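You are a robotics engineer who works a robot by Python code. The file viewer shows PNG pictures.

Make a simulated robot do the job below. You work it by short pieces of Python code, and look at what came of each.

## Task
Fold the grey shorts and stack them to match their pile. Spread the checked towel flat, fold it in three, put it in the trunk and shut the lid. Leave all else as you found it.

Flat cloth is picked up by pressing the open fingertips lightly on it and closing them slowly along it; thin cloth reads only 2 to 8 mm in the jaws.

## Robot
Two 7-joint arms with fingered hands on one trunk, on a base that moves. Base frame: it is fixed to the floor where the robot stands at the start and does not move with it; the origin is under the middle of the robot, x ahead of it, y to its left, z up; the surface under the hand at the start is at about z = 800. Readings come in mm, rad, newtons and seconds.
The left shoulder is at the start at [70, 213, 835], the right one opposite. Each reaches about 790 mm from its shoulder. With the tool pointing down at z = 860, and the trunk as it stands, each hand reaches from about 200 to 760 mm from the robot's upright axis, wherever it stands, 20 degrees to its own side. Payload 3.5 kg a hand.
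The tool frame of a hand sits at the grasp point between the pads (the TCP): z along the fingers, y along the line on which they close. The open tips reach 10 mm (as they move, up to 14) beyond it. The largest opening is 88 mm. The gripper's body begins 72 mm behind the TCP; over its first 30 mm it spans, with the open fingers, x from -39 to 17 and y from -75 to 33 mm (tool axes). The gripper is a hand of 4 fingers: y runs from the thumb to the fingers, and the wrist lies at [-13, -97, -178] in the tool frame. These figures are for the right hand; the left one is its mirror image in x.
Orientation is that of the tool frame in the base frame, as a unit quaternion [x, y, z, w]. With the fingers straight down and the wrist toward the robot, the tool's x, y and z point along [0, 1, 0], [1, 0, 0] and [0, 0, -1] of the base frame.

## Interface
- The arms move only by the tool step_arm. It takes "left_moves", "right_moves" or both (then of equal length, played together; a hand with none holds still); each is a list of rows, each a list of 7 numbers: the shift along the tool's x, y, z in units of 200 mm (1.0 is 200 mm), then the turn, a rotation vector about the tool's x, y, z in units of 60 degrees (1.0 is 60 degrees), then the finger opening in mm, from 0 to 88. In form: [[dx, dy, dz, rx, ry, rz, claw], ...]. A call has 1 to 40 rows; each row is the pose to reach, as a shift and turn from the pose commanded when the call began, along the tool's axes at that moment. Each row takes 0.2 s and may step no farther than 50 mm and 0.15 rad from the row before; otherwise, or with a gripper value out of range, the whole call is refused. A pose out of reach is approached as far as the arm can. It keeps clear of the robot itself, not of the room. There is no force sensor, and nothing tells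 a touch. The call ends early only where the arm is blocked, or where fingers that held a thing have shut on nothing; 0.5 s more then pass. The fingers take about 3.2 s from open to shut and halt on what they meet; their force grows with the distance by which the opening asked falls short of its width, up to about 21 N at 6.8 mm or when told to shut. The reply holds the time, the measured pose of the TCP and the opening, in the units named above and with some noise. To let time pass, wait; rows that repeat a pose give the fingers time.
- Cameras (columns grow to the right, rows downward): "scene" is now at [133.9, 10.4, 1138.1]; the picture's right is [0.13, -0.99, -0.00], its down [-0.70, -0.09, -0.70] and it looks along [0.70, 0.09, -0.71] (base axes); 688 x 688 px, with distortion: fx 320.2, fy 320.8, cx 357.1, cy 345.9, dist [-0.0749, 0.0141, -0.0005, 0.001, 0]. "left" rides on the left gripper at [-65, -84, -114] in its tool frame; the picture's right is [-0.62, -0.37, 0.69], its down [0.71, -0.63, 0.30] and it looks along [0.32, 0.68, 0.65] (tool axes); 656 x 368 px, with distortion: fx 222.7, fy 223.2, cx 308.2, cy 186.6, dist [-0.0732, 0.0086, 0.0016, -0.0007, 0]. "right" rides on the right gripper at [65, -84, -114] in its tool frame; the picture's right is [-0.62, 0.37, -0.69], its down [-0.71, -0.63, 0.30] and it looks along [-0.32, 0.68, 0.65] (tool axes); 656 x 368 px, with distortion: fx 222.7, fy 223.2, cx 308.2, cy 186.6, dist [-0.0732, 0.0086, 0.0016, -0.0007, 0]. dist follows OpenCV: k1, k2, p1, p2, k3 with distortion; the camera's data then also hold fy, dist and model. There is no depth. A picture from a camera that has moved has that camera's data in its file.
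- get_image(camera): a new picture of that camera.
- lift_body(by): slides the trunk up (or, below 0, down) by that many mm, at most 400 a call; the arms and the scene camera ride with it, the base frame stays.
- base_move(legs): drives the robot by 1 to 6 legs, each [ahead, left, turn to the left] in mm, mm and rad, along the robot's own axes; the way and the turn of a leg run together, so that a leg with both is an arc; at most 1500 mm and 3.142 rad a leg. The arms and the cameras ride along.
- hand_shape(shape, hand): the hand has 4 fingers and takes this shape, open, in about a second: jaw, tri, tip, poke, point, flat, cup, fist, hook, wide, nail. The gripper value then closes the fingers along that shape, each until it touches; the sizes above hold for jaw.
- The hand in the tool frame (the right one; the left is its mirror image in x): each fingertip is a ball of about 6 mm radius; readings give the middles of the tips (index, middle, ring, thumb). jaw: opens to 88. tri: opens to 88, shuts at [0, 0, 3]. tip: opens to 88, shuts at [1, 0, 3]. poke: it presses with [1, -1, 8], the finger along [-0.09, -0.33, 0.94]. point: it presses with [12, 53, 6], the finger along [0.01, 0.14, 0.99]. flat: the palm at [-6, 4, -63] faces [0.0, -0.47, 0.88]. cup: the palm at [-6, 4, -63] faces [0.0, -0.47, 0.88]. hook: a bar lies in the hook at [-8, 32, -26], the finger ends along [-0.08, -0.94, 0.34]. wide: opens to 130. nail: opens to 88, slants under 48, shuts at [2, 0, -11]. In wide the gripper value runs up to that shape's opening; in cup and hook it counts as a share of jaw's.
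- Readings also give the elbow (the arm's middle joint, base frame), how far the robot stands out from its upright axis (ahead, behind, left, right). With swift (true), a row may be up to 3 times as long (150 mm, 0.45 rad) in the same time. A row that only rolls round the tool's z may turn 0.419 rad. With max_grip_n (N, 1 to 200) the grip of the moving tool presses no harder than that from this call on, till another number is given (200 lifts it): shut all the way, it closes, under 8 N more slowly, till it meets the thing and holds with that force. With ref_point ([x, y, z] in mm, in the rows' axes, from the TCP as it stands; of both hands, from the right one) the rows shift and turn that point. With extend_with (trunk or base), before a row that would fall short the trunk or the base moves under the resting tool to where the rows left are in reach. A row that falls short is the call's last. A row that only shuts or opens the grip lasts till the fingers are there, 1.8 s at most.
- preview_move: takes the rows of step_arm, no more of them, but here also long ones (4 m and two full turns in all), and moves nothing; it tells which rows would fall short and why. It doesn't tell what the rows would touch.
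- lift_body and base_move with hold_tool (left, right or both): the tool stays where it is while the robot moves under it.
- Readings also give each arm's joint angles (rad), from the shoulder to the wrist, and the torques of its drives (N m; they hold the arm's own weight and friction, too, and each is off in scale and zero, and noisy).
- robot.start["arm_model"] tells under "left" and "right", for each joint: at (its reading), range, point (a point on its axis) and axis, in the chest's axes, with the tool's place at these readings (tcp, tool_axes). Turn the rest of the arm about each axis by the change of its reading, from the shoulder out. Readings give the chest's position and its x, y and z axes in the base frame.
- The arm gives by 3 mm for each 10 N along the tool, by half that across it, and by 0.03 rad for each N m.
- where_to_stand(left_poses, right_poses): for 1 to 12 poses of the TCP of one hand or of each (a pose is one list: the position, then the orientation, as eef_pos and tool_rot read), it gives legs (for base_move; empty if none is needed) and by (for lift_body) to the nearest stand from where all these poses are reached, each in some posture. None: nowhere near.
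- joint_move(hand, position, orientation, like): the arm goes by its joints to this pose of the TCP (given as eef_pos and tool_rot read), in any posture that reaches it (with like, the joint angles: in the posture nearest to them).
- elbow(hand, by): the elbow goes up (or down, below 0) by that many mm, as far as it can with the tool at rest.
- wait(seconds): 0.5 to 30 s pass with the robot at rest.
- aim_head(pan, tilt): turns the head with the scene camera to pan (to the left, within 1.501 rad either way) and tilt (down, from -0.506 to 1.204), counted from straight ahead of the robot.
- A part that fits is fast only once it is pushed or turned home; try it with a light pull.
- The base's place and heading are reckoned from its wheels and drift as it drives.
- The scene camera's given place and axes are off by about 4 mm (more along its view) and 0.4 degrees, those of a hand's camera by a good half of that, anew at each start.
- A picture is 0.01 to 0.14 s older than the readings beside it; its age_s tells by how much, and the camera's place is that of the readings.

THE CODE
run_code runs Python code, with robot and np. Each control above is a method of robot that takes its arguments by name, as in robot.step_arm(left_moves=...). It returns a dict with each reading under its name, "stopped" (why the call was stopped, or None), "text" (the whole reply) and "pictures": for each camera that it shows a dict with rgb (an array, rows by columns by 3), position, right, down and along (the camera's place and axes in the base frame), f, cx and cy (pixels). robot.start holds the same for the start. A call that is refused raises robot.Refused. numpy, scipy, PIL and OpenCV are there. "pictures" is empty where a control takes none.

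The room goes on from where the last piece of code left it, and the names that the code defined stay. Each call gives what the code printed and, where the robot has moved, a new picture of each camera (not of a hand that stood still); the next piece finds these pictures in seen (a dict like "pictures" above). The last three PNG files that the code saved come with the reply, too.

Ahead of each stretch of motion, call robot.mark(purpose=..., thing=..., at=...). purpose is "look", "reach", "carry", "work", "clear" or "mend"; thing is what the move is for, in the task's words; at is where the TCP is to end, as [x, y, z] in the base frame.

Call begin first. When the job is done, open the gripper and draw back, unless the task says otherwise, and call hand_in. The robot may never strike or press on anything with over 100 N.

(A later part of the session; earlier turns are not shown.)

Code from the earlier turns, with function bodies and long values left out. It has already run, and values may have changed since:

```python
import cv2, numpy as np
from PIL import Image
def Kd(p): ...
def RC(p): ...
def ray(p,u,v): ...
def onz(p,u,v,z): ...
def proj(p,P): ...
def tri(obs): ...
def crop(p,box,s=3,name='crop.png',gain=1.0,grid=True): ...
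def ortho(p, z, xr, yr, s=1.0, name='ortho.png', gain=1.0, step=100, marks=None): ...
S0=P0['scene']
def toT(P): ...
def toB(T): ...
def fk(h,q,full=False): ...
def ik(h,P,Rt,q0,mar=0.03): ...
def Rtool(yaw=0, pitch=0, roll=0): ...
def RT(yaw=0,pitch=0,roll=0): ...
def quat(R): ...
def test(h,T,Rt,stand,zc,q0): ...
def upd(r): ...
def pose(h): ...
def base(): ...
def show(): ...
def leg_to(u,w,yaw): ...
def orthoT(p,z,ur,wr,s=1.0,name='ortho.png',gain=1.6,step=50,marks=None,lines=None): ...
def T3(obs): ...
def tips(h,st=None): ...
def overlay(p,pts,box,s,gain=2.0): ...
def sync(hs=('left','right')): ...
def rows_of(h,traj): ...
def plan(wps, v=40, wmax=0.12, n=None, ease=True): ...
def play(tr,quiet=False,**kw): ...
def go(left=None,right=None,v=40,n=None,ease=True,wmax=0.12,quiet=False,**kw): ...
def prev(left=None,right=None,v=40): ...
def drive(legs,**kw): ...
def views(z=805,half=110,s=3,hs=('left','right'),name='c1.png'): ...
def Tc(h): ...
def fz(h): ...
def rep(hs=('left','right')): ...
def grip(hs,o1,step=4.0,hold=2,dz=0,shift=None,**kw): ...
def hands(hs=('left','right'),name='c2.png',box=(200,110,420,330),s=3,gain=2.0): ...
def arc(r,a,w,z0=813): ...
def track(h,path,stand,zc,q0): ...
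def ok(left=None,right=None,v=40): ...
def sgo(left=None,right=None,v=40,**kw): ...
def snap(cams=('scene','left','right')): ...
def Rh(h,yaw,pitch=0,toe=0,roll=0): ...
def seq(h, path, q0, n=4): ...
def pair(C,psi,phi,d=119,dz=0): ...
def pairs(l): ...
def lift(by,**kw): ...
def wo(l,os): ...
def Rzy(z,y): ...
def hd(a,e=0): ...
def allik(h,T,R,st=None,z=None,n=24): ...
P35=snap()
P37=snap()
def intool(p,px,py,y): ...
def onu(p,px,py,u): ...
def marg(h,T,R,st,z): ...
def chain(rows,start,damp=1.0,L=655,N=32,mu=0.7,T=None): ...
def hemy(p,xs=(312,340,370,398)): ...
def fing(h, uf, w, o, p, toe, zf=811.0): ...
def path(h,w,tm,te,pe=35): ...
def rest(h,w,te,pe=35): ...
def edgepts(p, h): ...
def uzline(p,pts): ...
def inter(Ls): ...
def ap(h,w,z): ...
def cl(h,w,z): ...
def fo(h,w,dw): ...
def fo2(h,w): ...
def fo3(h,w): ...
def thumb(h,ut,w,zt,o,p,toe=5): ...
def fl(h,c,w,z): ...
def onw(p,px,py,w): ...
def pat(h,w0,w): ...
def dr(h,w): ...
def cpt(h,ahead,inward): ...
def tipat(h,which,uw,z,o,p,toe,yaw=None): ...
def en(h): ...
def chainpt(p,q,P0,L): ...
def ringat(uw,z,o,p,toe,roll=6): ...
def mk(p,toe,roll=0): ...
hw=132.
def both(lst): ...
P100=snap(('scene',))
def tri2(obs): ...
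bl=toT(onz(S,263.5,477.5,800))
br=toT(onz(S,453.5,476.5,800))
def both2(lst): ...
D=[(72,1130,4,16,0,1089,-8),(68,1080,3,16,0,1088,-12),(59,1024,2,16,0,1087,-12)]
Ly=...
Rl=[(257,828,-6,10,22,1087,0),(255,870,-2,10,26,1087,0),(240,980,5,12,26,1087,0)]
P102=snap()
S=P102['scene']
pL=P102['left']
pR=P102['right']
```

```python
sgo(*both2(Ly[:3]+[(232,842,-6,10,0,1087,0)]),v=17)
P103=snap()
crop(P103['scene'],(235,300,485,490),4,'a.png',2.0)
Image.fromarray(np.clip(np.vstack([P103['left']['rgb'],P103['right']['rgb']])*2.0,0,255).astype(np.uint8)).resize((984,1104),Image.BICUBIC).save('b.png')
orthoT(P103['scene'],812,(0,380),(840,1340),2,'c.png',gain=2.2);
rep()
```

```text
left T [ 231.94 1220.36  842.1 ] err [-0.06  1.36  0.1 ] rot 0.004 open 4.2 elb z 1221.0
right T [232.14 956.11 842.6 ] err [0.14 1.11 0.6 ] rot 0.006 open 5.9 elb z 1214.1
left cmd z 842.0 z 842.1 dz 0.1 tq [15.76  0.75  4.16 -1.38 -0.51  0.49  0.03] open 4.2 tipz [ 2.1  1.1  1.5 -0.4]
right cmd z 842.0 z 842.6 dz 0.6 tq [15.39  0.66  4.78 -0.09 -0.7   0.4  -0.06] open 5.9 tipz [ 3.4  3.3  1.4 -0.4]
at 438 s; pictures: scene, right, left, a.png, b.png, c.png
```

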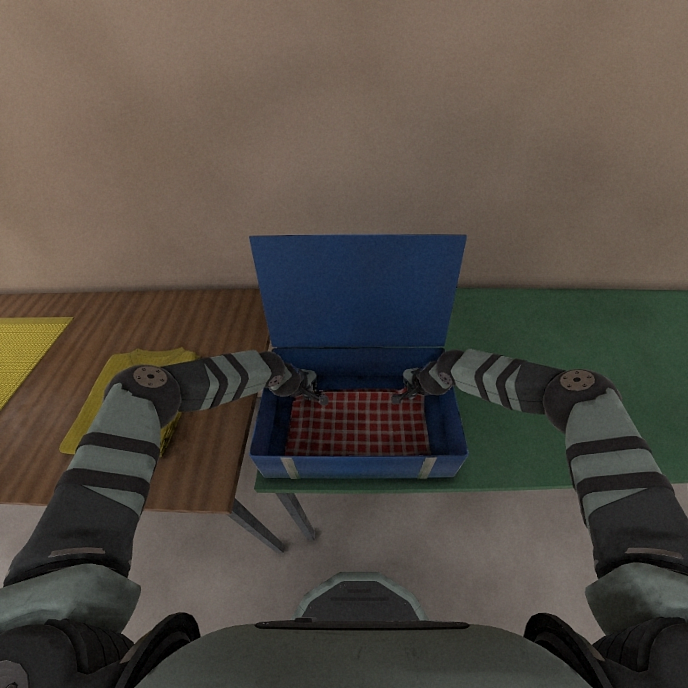

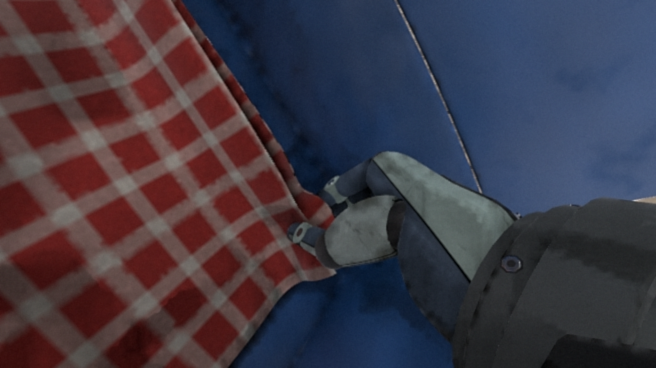

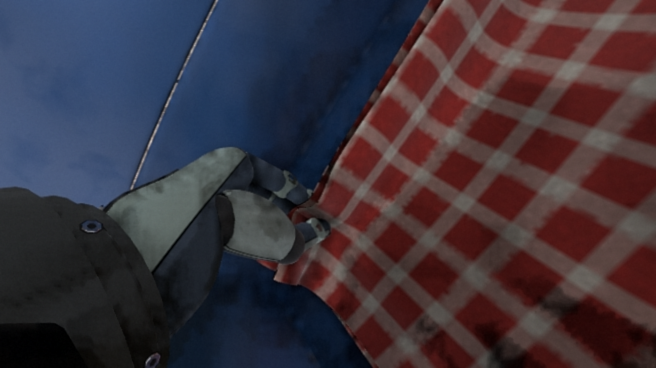

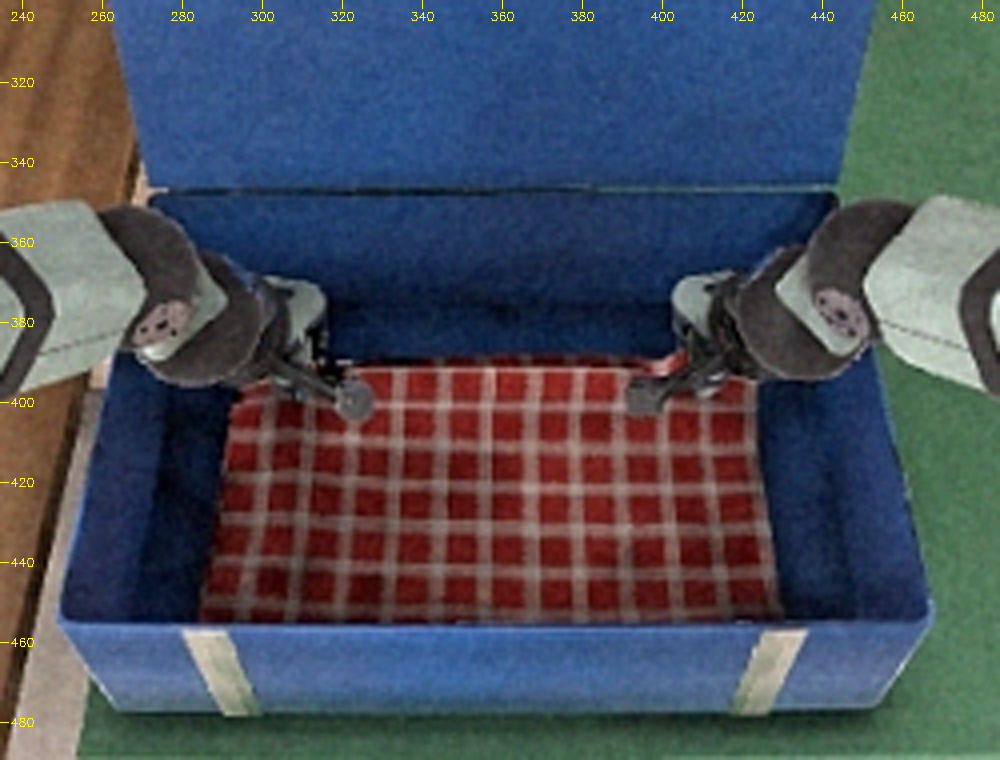

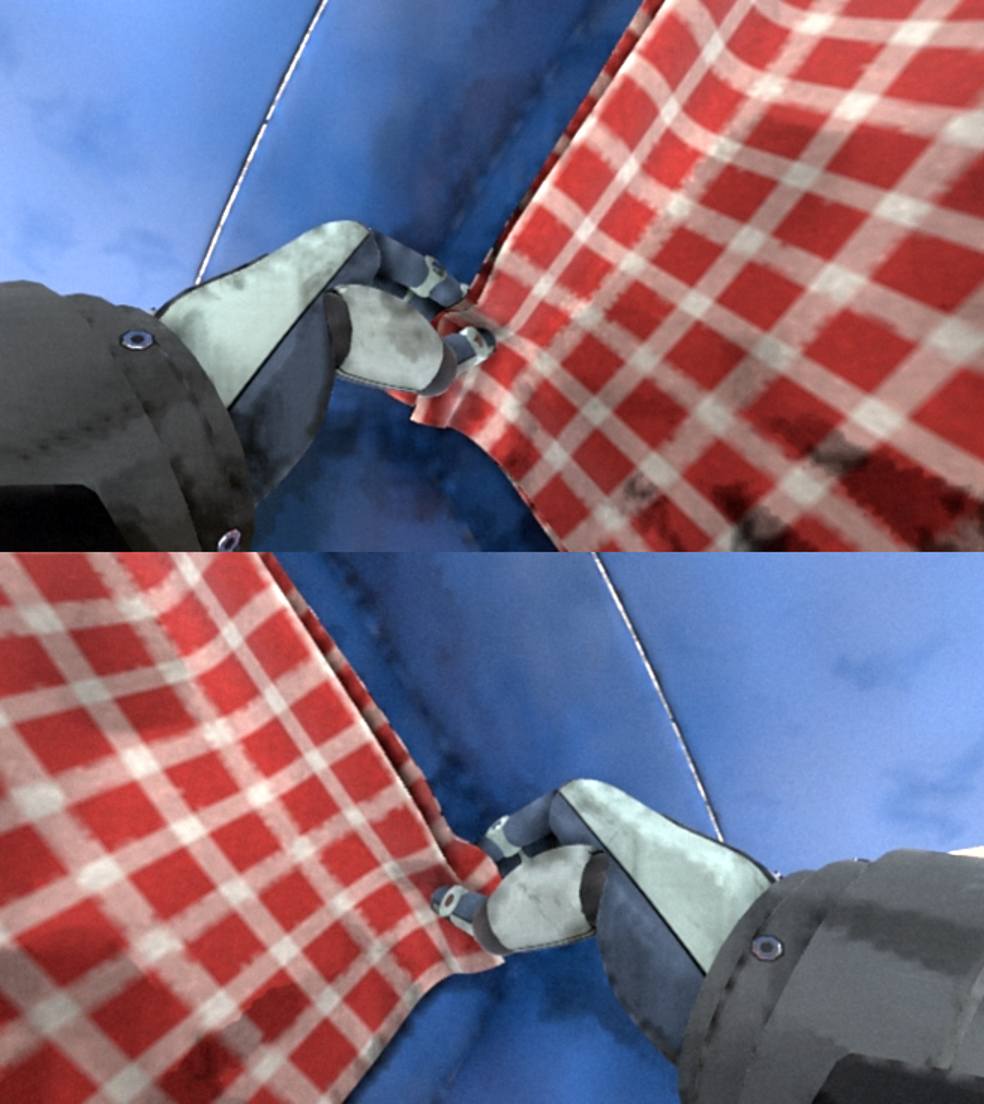

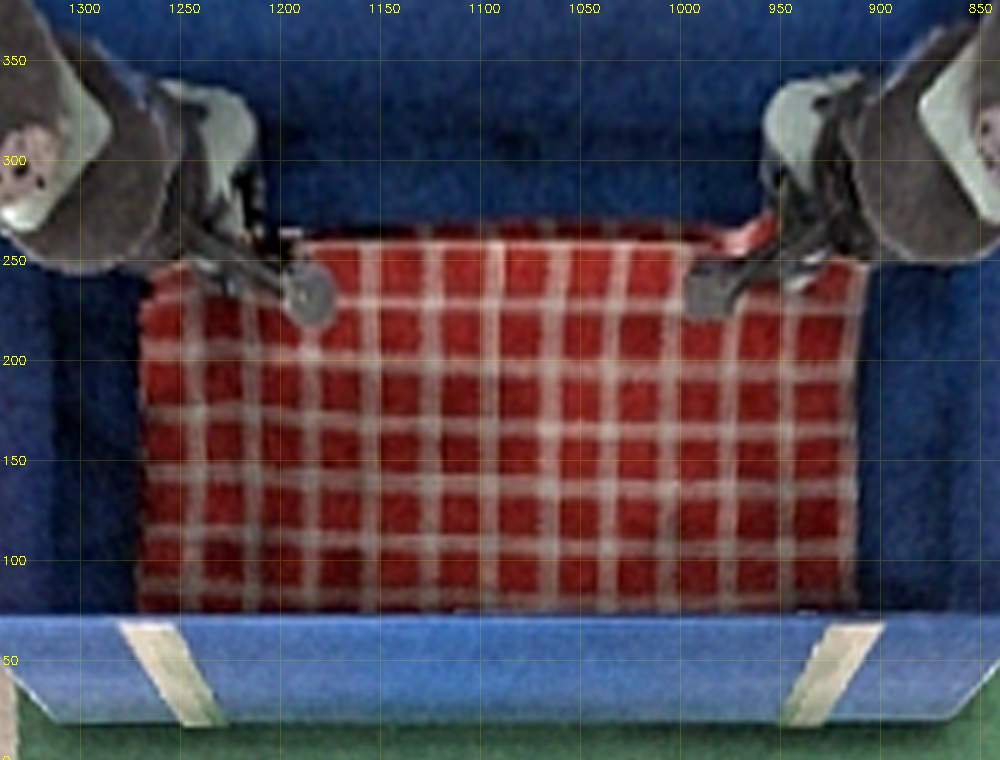

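```python
sgo(*both2([(248,830,-6,9,0,1087,0)]),v=8)
robot.mark(purpose='clear',thing='checked towel',at=list(toB([250,1219,880])))
Lq,Rq=both2([(255,831,-4,8,20,1087,0),(256,850,-3,8,24,1087,0),(252,885,-1,9,26,1087,0)])
sgo(Lq,Rq,v=12)
P104=snap()
crop(P104['scene'],(235,300,485,490),4,'a.png',2.0)
Image.fromarray(np.clip(np.vstack([P104['left']['rgb'],P104['right']['rgb']])*2.0,0,255).astype(np.uint8)).resize((984,1104),Image.BICUBIC).save('b.png')
orthoT(P104['scene'],815,(0,380),(840,1340),2,'c.png',gain=2.2);
```

```text
left T [ 247.78 1220.25  830.3 ] err [-0.22  1.25  0.3 ] rot 0.002 open 4.2 elb z 1208.2
right T [248.31 955.7  830.4 ] err [0.31 0.7  0.4 ] rot 0.006 open 5.9 elb z 1201.1
left T [ 252.09 1221.3   884.4 ] err [ 0.09  2.3  -0.6 ] rot 0.006 open 24.1 elb z 1243.1
right T [252.71 955.71 885.2 ] err [0.71 0.71 0.2 ] rot 0.003 open 25.8 elb z 1237.0
at 442 s; pictures: scene, right, left, a.png, b.png, c.png
```

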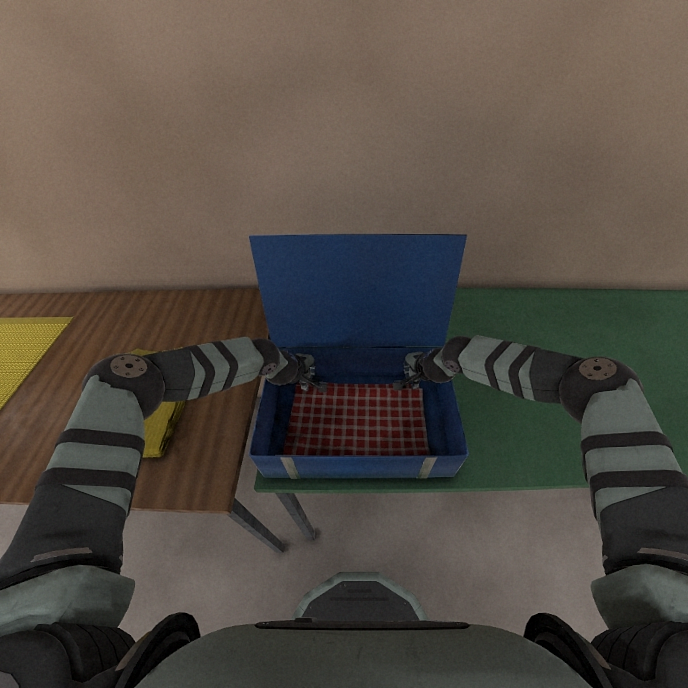

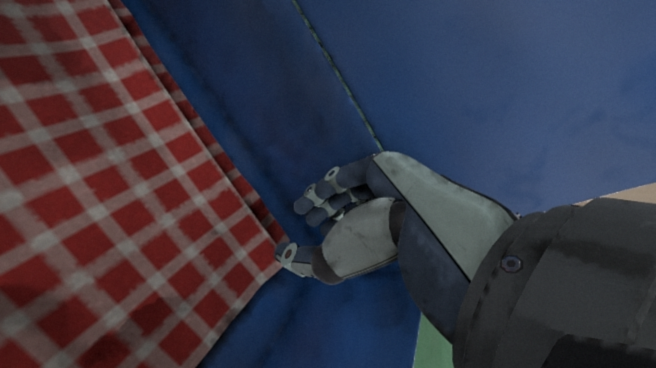

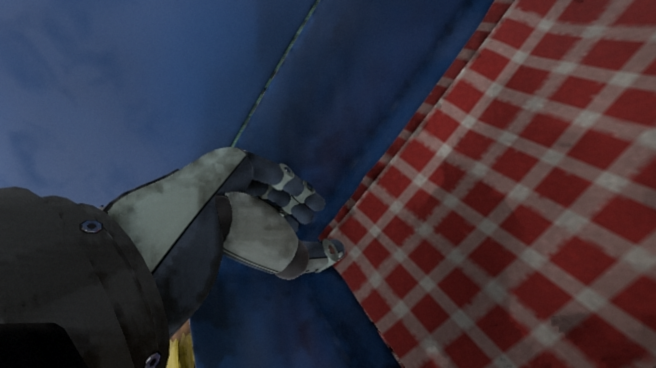

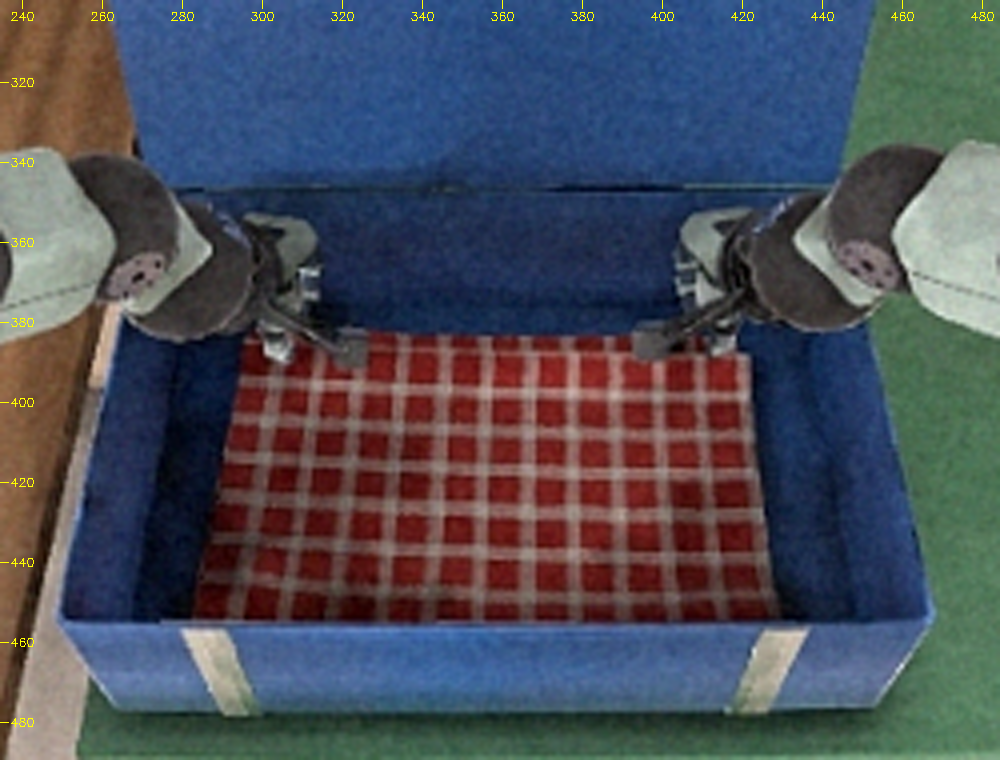

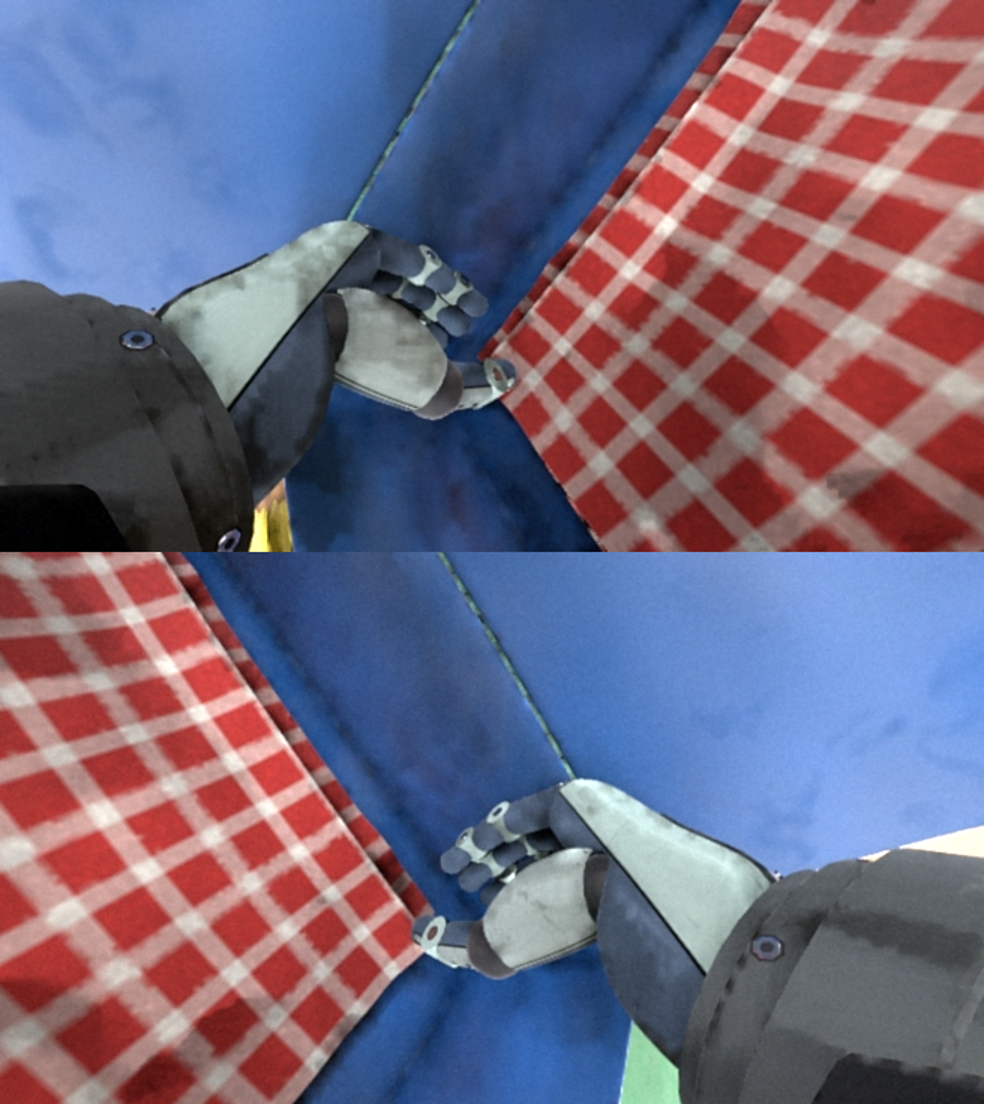

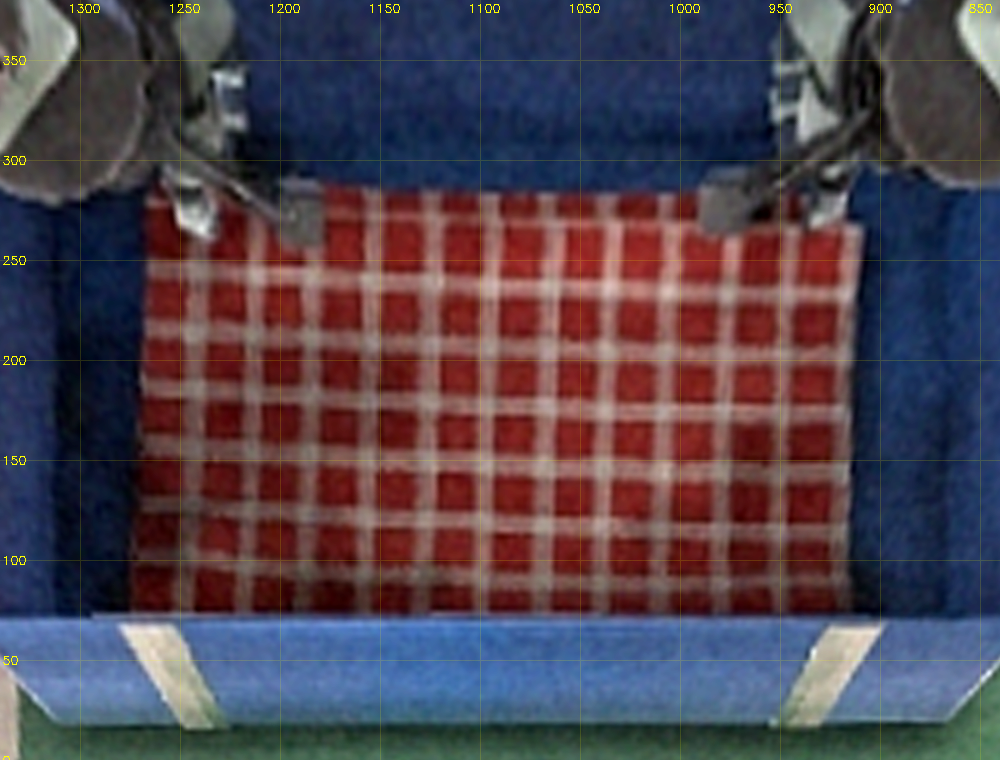

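```python
def sc(v): return v if 'rgb' in v else v['scene']
p=sc(S0);print(proj(p,np.array([toB([372,1100,1223]),toB([372,871,1223]),toB([372,1327,1223])])))
Image.fromarray(np.clip(p['rgb']*1.4,0,255).astype(np.uint8)).save('a.png')
for k in ['P3','P21','P28','P34']:
    q=sc(globals()[k]);print(k,proj(q,np.array([toB([372,1100,1223]),toB([372,871,1223])])).round(0).tolist())
crop(P100['scene'],(410,150,590,290),5.5,'b.png',1.6)
crop(P104['scene'],(240,215,480,265),4.4,'c.png',1.8)
```

```text
[[107.38   3.15]
 [168.5   -5.47]
 [ 59.36   9.52]]
P3 [[-10000.0, -10000.0], [-158.0, 120.0]]
P21 [[-10000.0, -10000.0], [-155.0, 239.0]]
P28 [[0.0, 248.0], [116.0, 244.0]]
P34 [[25.0, 276.0], [133.0, 274.0]]
at 442 s; pictures: a.png, b.png, c.png
```

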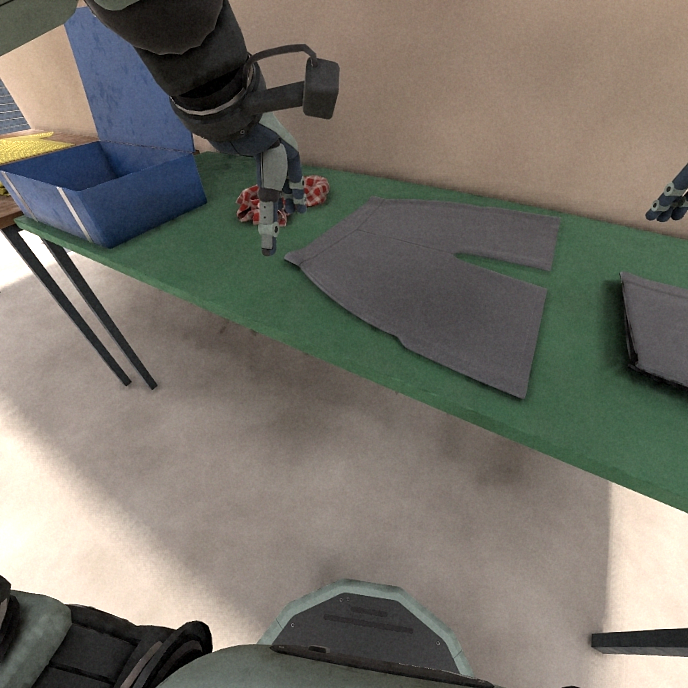

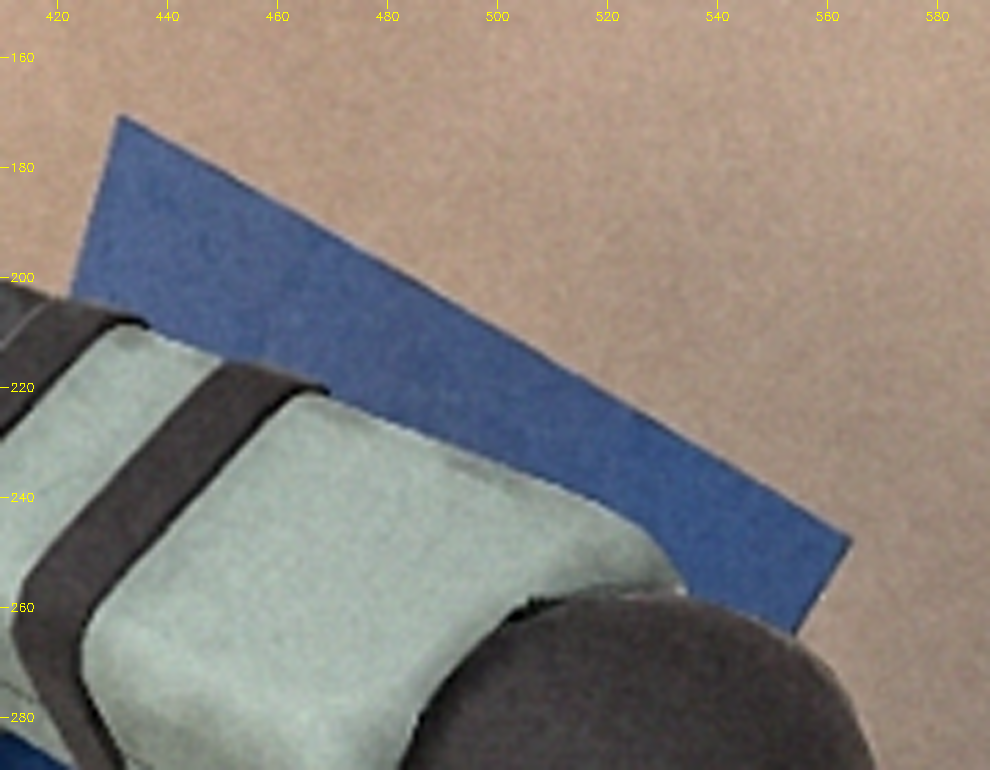

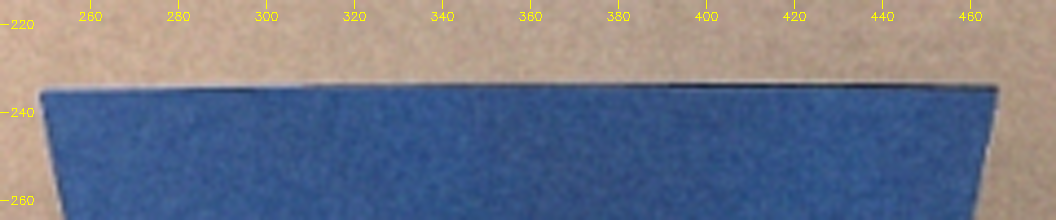

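```python
c=[]
tgt=np.array([372,1100,1215.]);nrm=np.array([0.98,0,-0.19])
for k,v in list(globals().items()):
    if not isinstance(v,dict): continue
    ps=[(k,v)] if 'rgb' in v else [(k+'/'+a,b) for a,b in v.items() if isinstance(a,str) and isinstance(b,dict) and 'rgb' in b]
    for nm,p in ps:
        try:
            uv=proj(p,np.array([toB(tgt)]))[0];H,Wd=p['rgb'].shape[:2]
        except Exception: continue
        if 5<uv[0]<Wd-5 and 5<uv[1]<H-5:
            d=toT(p['position'])-tgt;c.append((round(float(d@nrm/np.linalg.norm(d)),2),nm,uv.round(0).tolist(),toT(p['position']).round(0).tolist(),p))
c.sort(key=lambda x:-x[0])
for x in c[:14]: print(x[:4])
tiles=[]
for x in c[:12]:
    px,py=map(int,x[2]);im=np.pad(x[4]['rgb'],((60,60),(60,60),(0,0)))[py:py+120,px:px+120]
    tiles.append(cv2.resize(np.clip(im*1.8,0,255).astype(np.uint8),None,fx=2.5,fy=2.5,interpolation=cv2.INTER_CUBIC))
while len(tiles)<12: tiles.append(np.zeros_like(tiles[0]))
Image.fromarray(np.vstack([np.hstack(tiles[i:i+4]) for i in (0,4,8)])).save('a.png')
```

```text
(-0.13, 'P35/right', [399.0, 63.0], [293.0, 250.0, 1395.0])
(-0.13, 'b_', [399.0, 63.0], [293.0, 250.0, 1395.0])
(-0.13, 'P36/right', [399.0, 63.0], [293.0, 250.0, 1395.0])
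(-0.15, 'P37/right', [356.0, 78.0], [294.0, 335.0, 1444.0])
(-0.15, 'c_', [356.0, 78.0], [294.0, 335.0, 1444.0])
(-0.22, 'P38/right', [275.0, 86.0], [232.0, 331.0, 1416.0])
(-0.23, 'P34/right', [252.0, 73.0], [124.0, 138.0, 1153.0])
(-0.24, 'P39/right', [279.0, 75.0], [212.0, 340.0, 1382.0])
(-0.24, 'P40/right', [279.0, 75.0], [212.0, 340.0, 1381.0])
(-0.26, 'P4/left', [24.0, 257.0], [151.0, 381.0, 1110.0])
(-0.26, 'P41/right', [284.0, 74.0], [199.0, 351.0, 1379.0])
(-0.27, 'P42/right', [287.0, 74.0], [190.0, 359.0, 1378.0])
(-0.3, 'P3/left', [32.0, 240.0], [114.0, 379.0, 1110.0])
(-0.45, 'P97/left', [51.0, 242.0], [-49.0, 562.0, 856.0])
at 442 s; pictures: a.png
```

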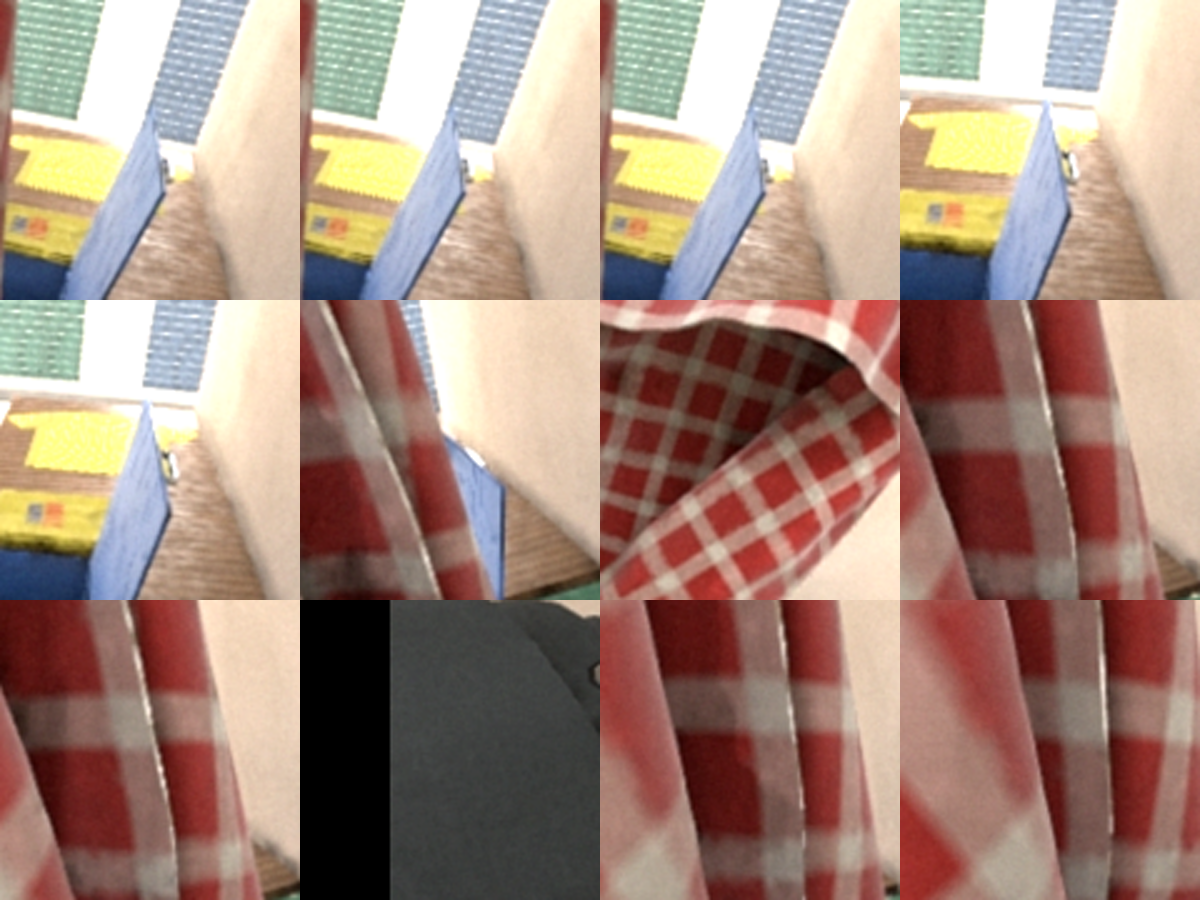

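```python
p=P37['right']
crop(p,(335,45,395,125),12,'a.png',1.3)
for w in (1040,1100,1160):
    print(w,onw(p,366,86,w).round(0),onw(p,363,79,w).round(0))
for T in ([372,871,1223],[372,1327,1223],[398,1050,1190],[398,1150,1190]):
    print(T,proj(p,np.array([toB(T)])).round(1))
crop(P35['right'],(378,35,438,115),12,'b.png',1.3)
```

```text
1040 [ 400. 1040. 1213.] [ 387. 1040. 1233.]
1100 [ 409. 1100. 1194.] [ 394. 1100. 1215.]
1160 [ 418. 1160. 1174.] [ 402. 1160. 1197.]
[372, 871, 1223] [[360.9 104.7]]
[372, 1327, 1223] [[353.9  58.1]]
[398, 1050, 1190] [[363.6  92.3]]
[398, 1150, 1190] [[361.6  81.7]]
at 442 s; pictures: a.png, b.png
```

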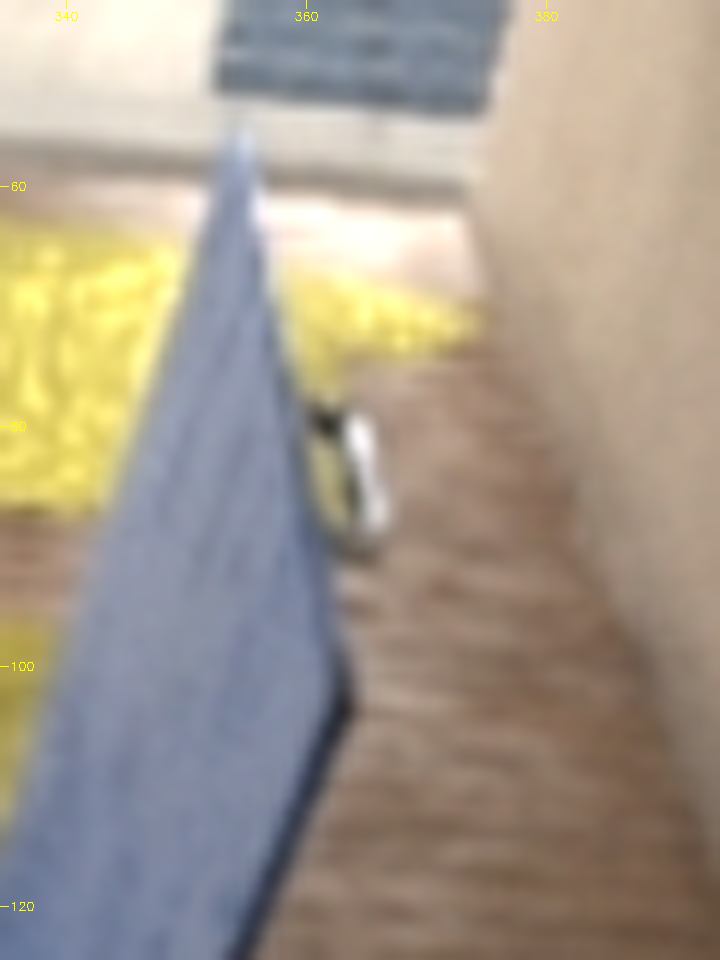

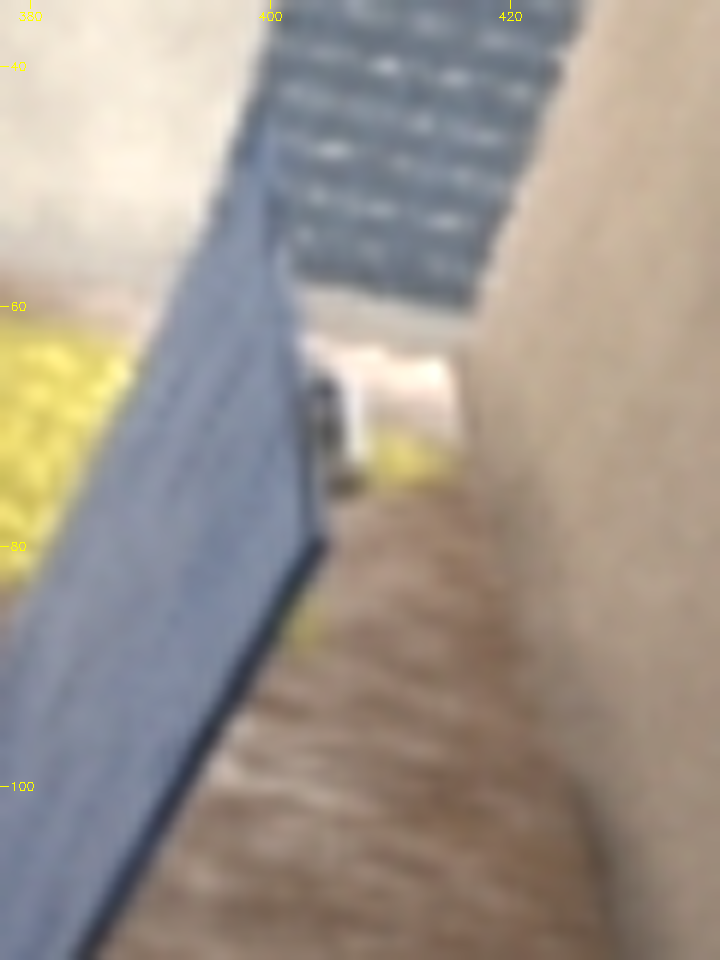

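```python
HU,HZ,LL=324.,940.,291.
def lidwp(th,p,toe,o,w=965,r=273,off=3.):
    t=np.radians(th);er=np.array([-np.cos(t),np.sin(t)]);n=np.array([np.sin(t),np.cos(t)])
    q=np.array([HU,HZ])+r*er+off*n
    return ([q[0],w,q[1]],Rh('right',0,p,toe),o)
def arc(t0,t1,toe0,toe1,p1,step=8):
    out=[]
    for th in np.linspace(t0,t1,int(np.ceil(abs(t0-t1)/step))+1):
        f=(100-th)/96
        out.append(lidwp(th,8+(p1-8)*f,toe0+(toe1-toe0)*f,18))
    return out
up=[([225,960,990],Rh('right',0,3,10),30),([265,963,1150],Rh('right',0,8,10),40),([325,965,1255],Rh('right',0,10,10),50),([372,965,1255],Rh('right',0,8,10),52),lidwp(100,8,10,50)]
for toe1,p1 in [(20,62),(28,62),(20,55),(28,55),(35,55)]:
    print(toe1,p1,ok(right=up+arc(100,4,10,toe1,p1)+[([0,955,950],Rh('right',0,p1,toe1),24)],v=40))
print(ok(left=[([215,1225,990],Rh('left',0,3,10),26),([150,1330,1030],Rh('left',0,5,8),26),([70,1425,1020],Rh('left',0,5,5),26)],v=40))
```

```text
20 62 True
28 62 True
20 55 True
28 55 True
35 55 True
True
at 442 s; pictures: scene
```

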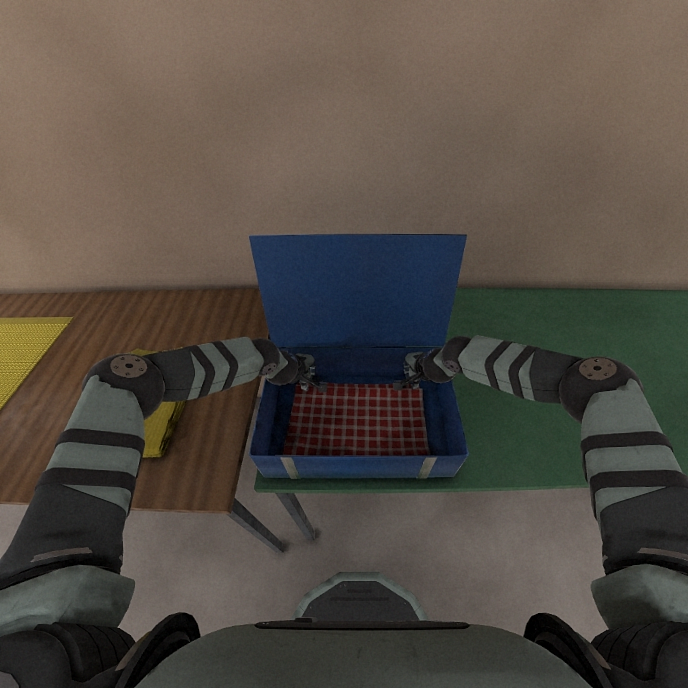

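```python
robot.mark(purpose='clear',thing='checked towel',at=list(toB([200,1240,1020])))
sgo(left=[([235,1221,950],Rh('left',0,1,9),26),([200,1245,1020],Rh('left',0,1,9),26)],right=[([243,957,955],Rh('right',0,1,10),28),([243,961,1040],Rh('right',0,4,10),33)],v=35)
P105=snap()
crop(P105['scene'],(235,300,485,490),4,'a.png',2.0)
Image.fromarray(np.clip(np.vstack([P105['left']['rgb'],P105['right']['rgb']])*2.0,0,255).astype(np.uint8)).resize((984,1104),Image.BICUBIC).save('b.png')
orthoT(P105['left'],815,(0,380),(840,1340),2,'c.png',gain=2.4);
```

```text
left T [ 199.76 1247.26 1019.8 ] err [-0.24  2.26 -0.2 ] rot 0.005 open 24.1 elb z 1332.1
right T [ 241.75  961.72 1039.7 ] err [-1.25  0.72 -0.3 ] rot 0.008 open 32.8 elb z 1322.0
at 444 s; pictures: scene, right, left, a.png, b.png, c.png
```

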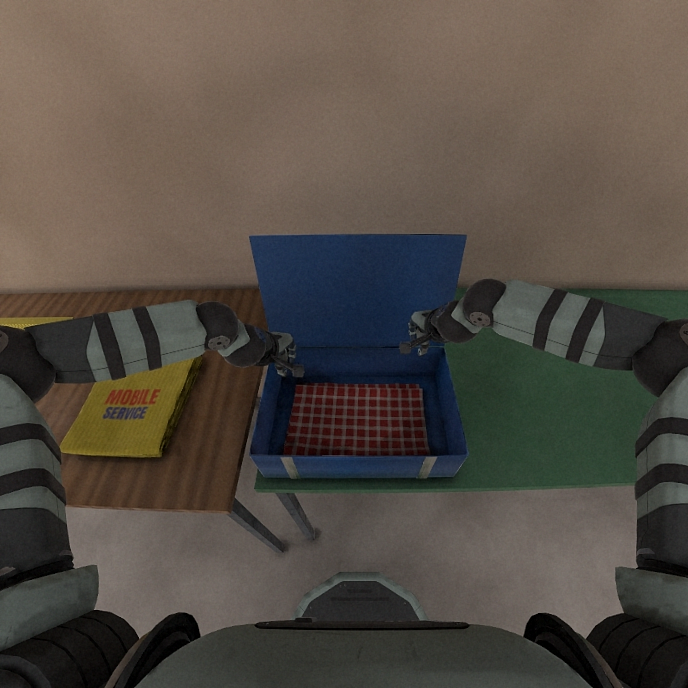

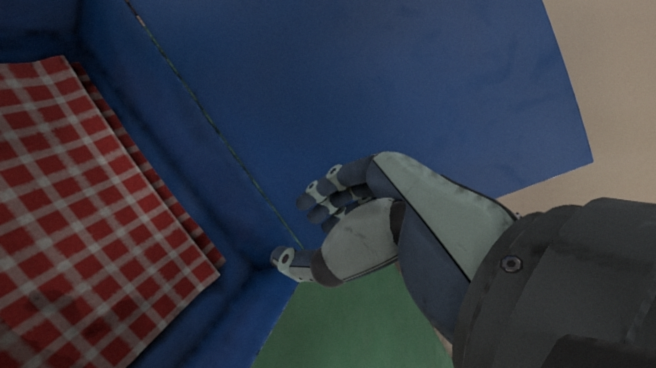

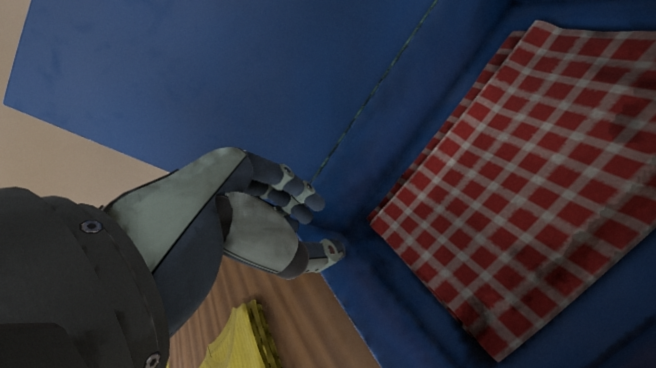

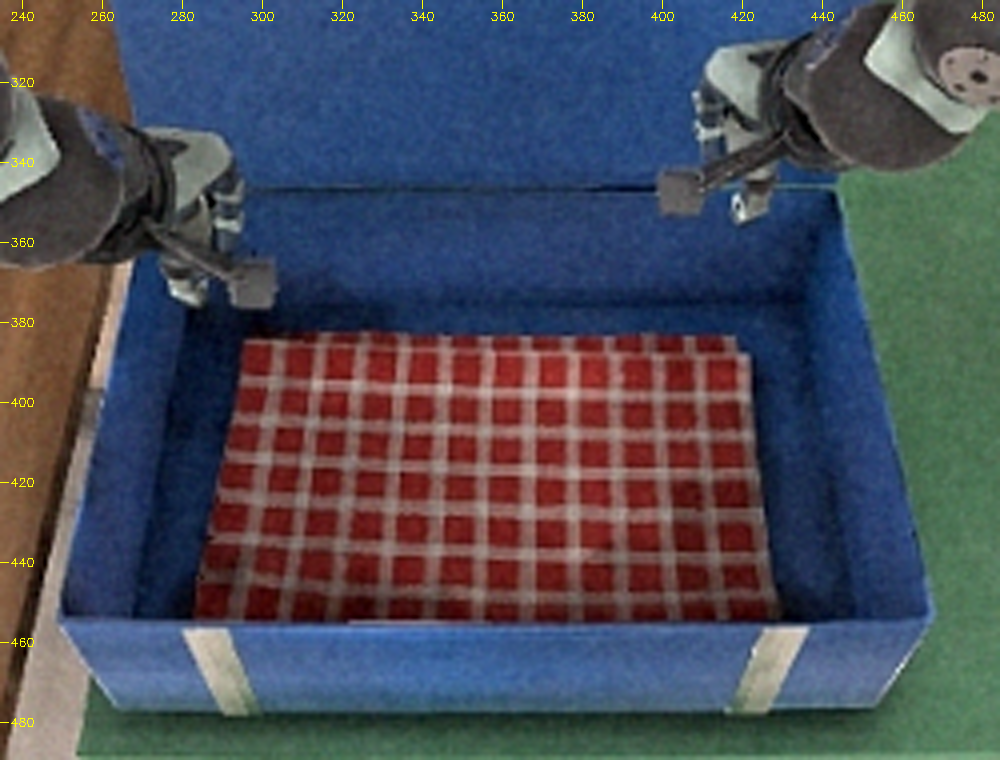

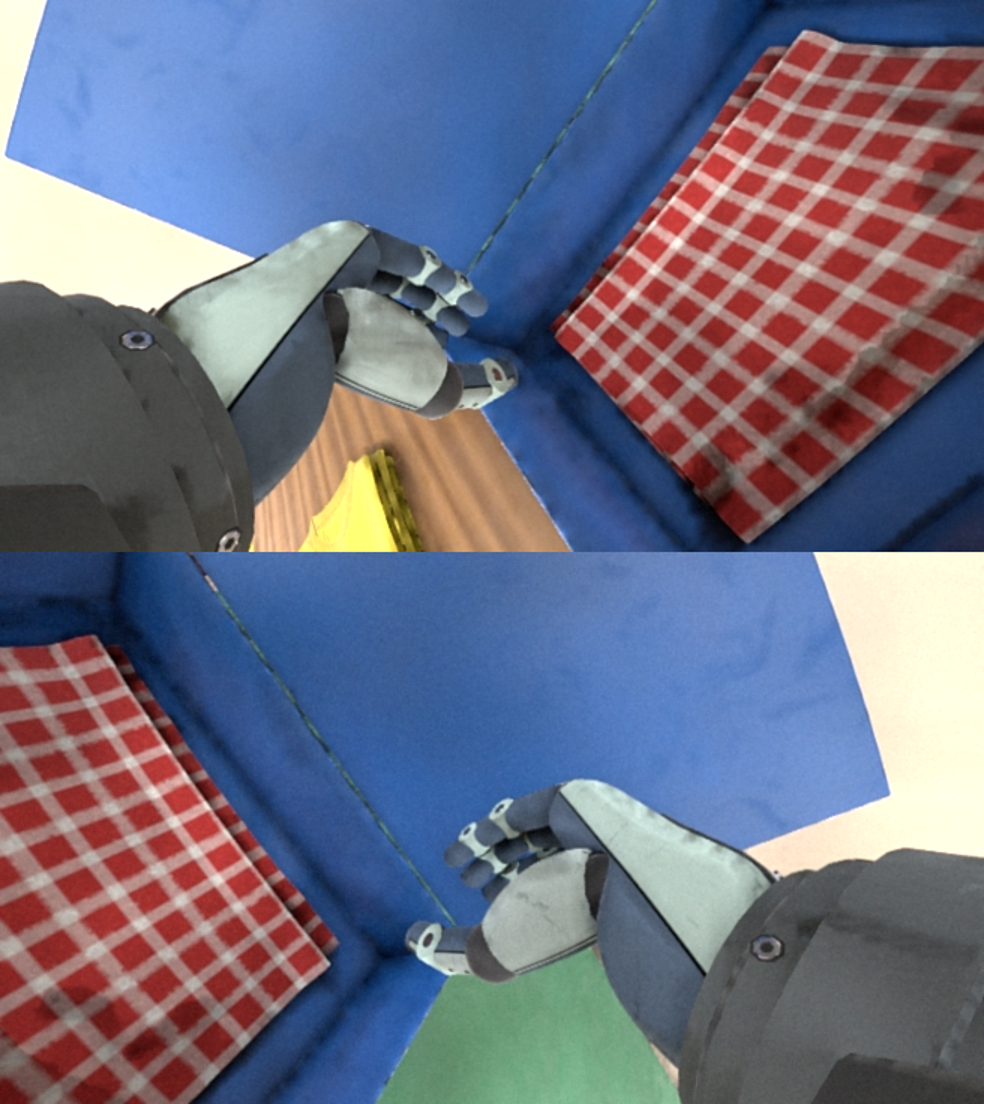

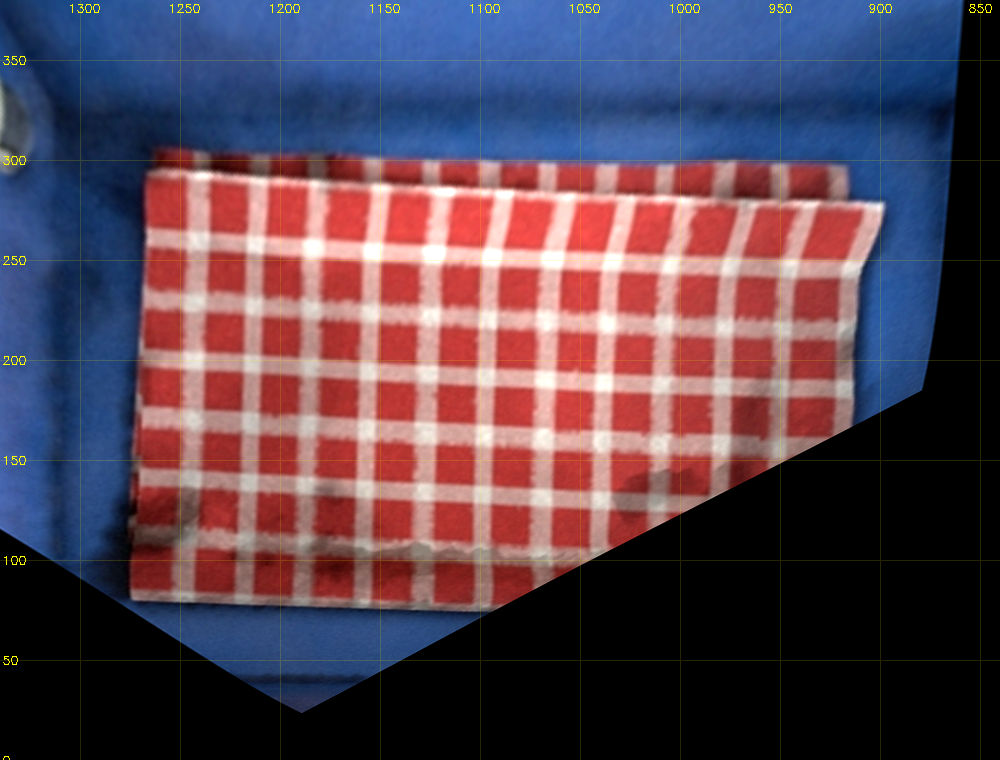

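```python
robot.mark(purpose='reach',thing='lid',at=list(toB(lidwp(100,8,10,50)[0])))
Lw=[([160,1310,1040],Rh('left',0,3,8),26),([115,1370,1040],Rh('left',0,4,6),26),([70,1425,1025],Rh('left',0,5,5),26)]
Rw=[([265,963,1150],Rh('right',0,8,10),40),([322,965,1252],Rh('right',0,10,10),50),([374,965,1254],Rh('right',0,8,10),52)]
sgo(left=Lw,right=Rw,v=38)
P106=snap()
crop(P106['scene'],(330,130,530,300),5,'a.png',2.0)
Image.fromarray(np.clip(np.vstack([P106['left']['rgb'],P106['right']['rgb']])*2.0,0,255).astype(np.uint8)).resize((984,1104),Image.BICUBIC).save('b.png')
print([toT(t) for t in tips('right')])
```

```text
left T [  69.65 1427.34 1024.5 ] err [-0.35  2.34 -0.5 ] rot 0.002 open 24.1 elb z 1276.0
right T [ 373.35  966.18 1254.4 ] err [-0.65  1.18  0.4 ] rot 0.002 open 50.4 elb z 1374.9
[array([ 404.54,  977.1 , 1256.51]), array([ 406.58,  963.25, 1255.83]), array([ 408.76,  949.51, 1259.11]), array([ 341.97,  960.81, 1248.07])]
at 447 s; pictures: scene, right, left, a.png, b.png
```

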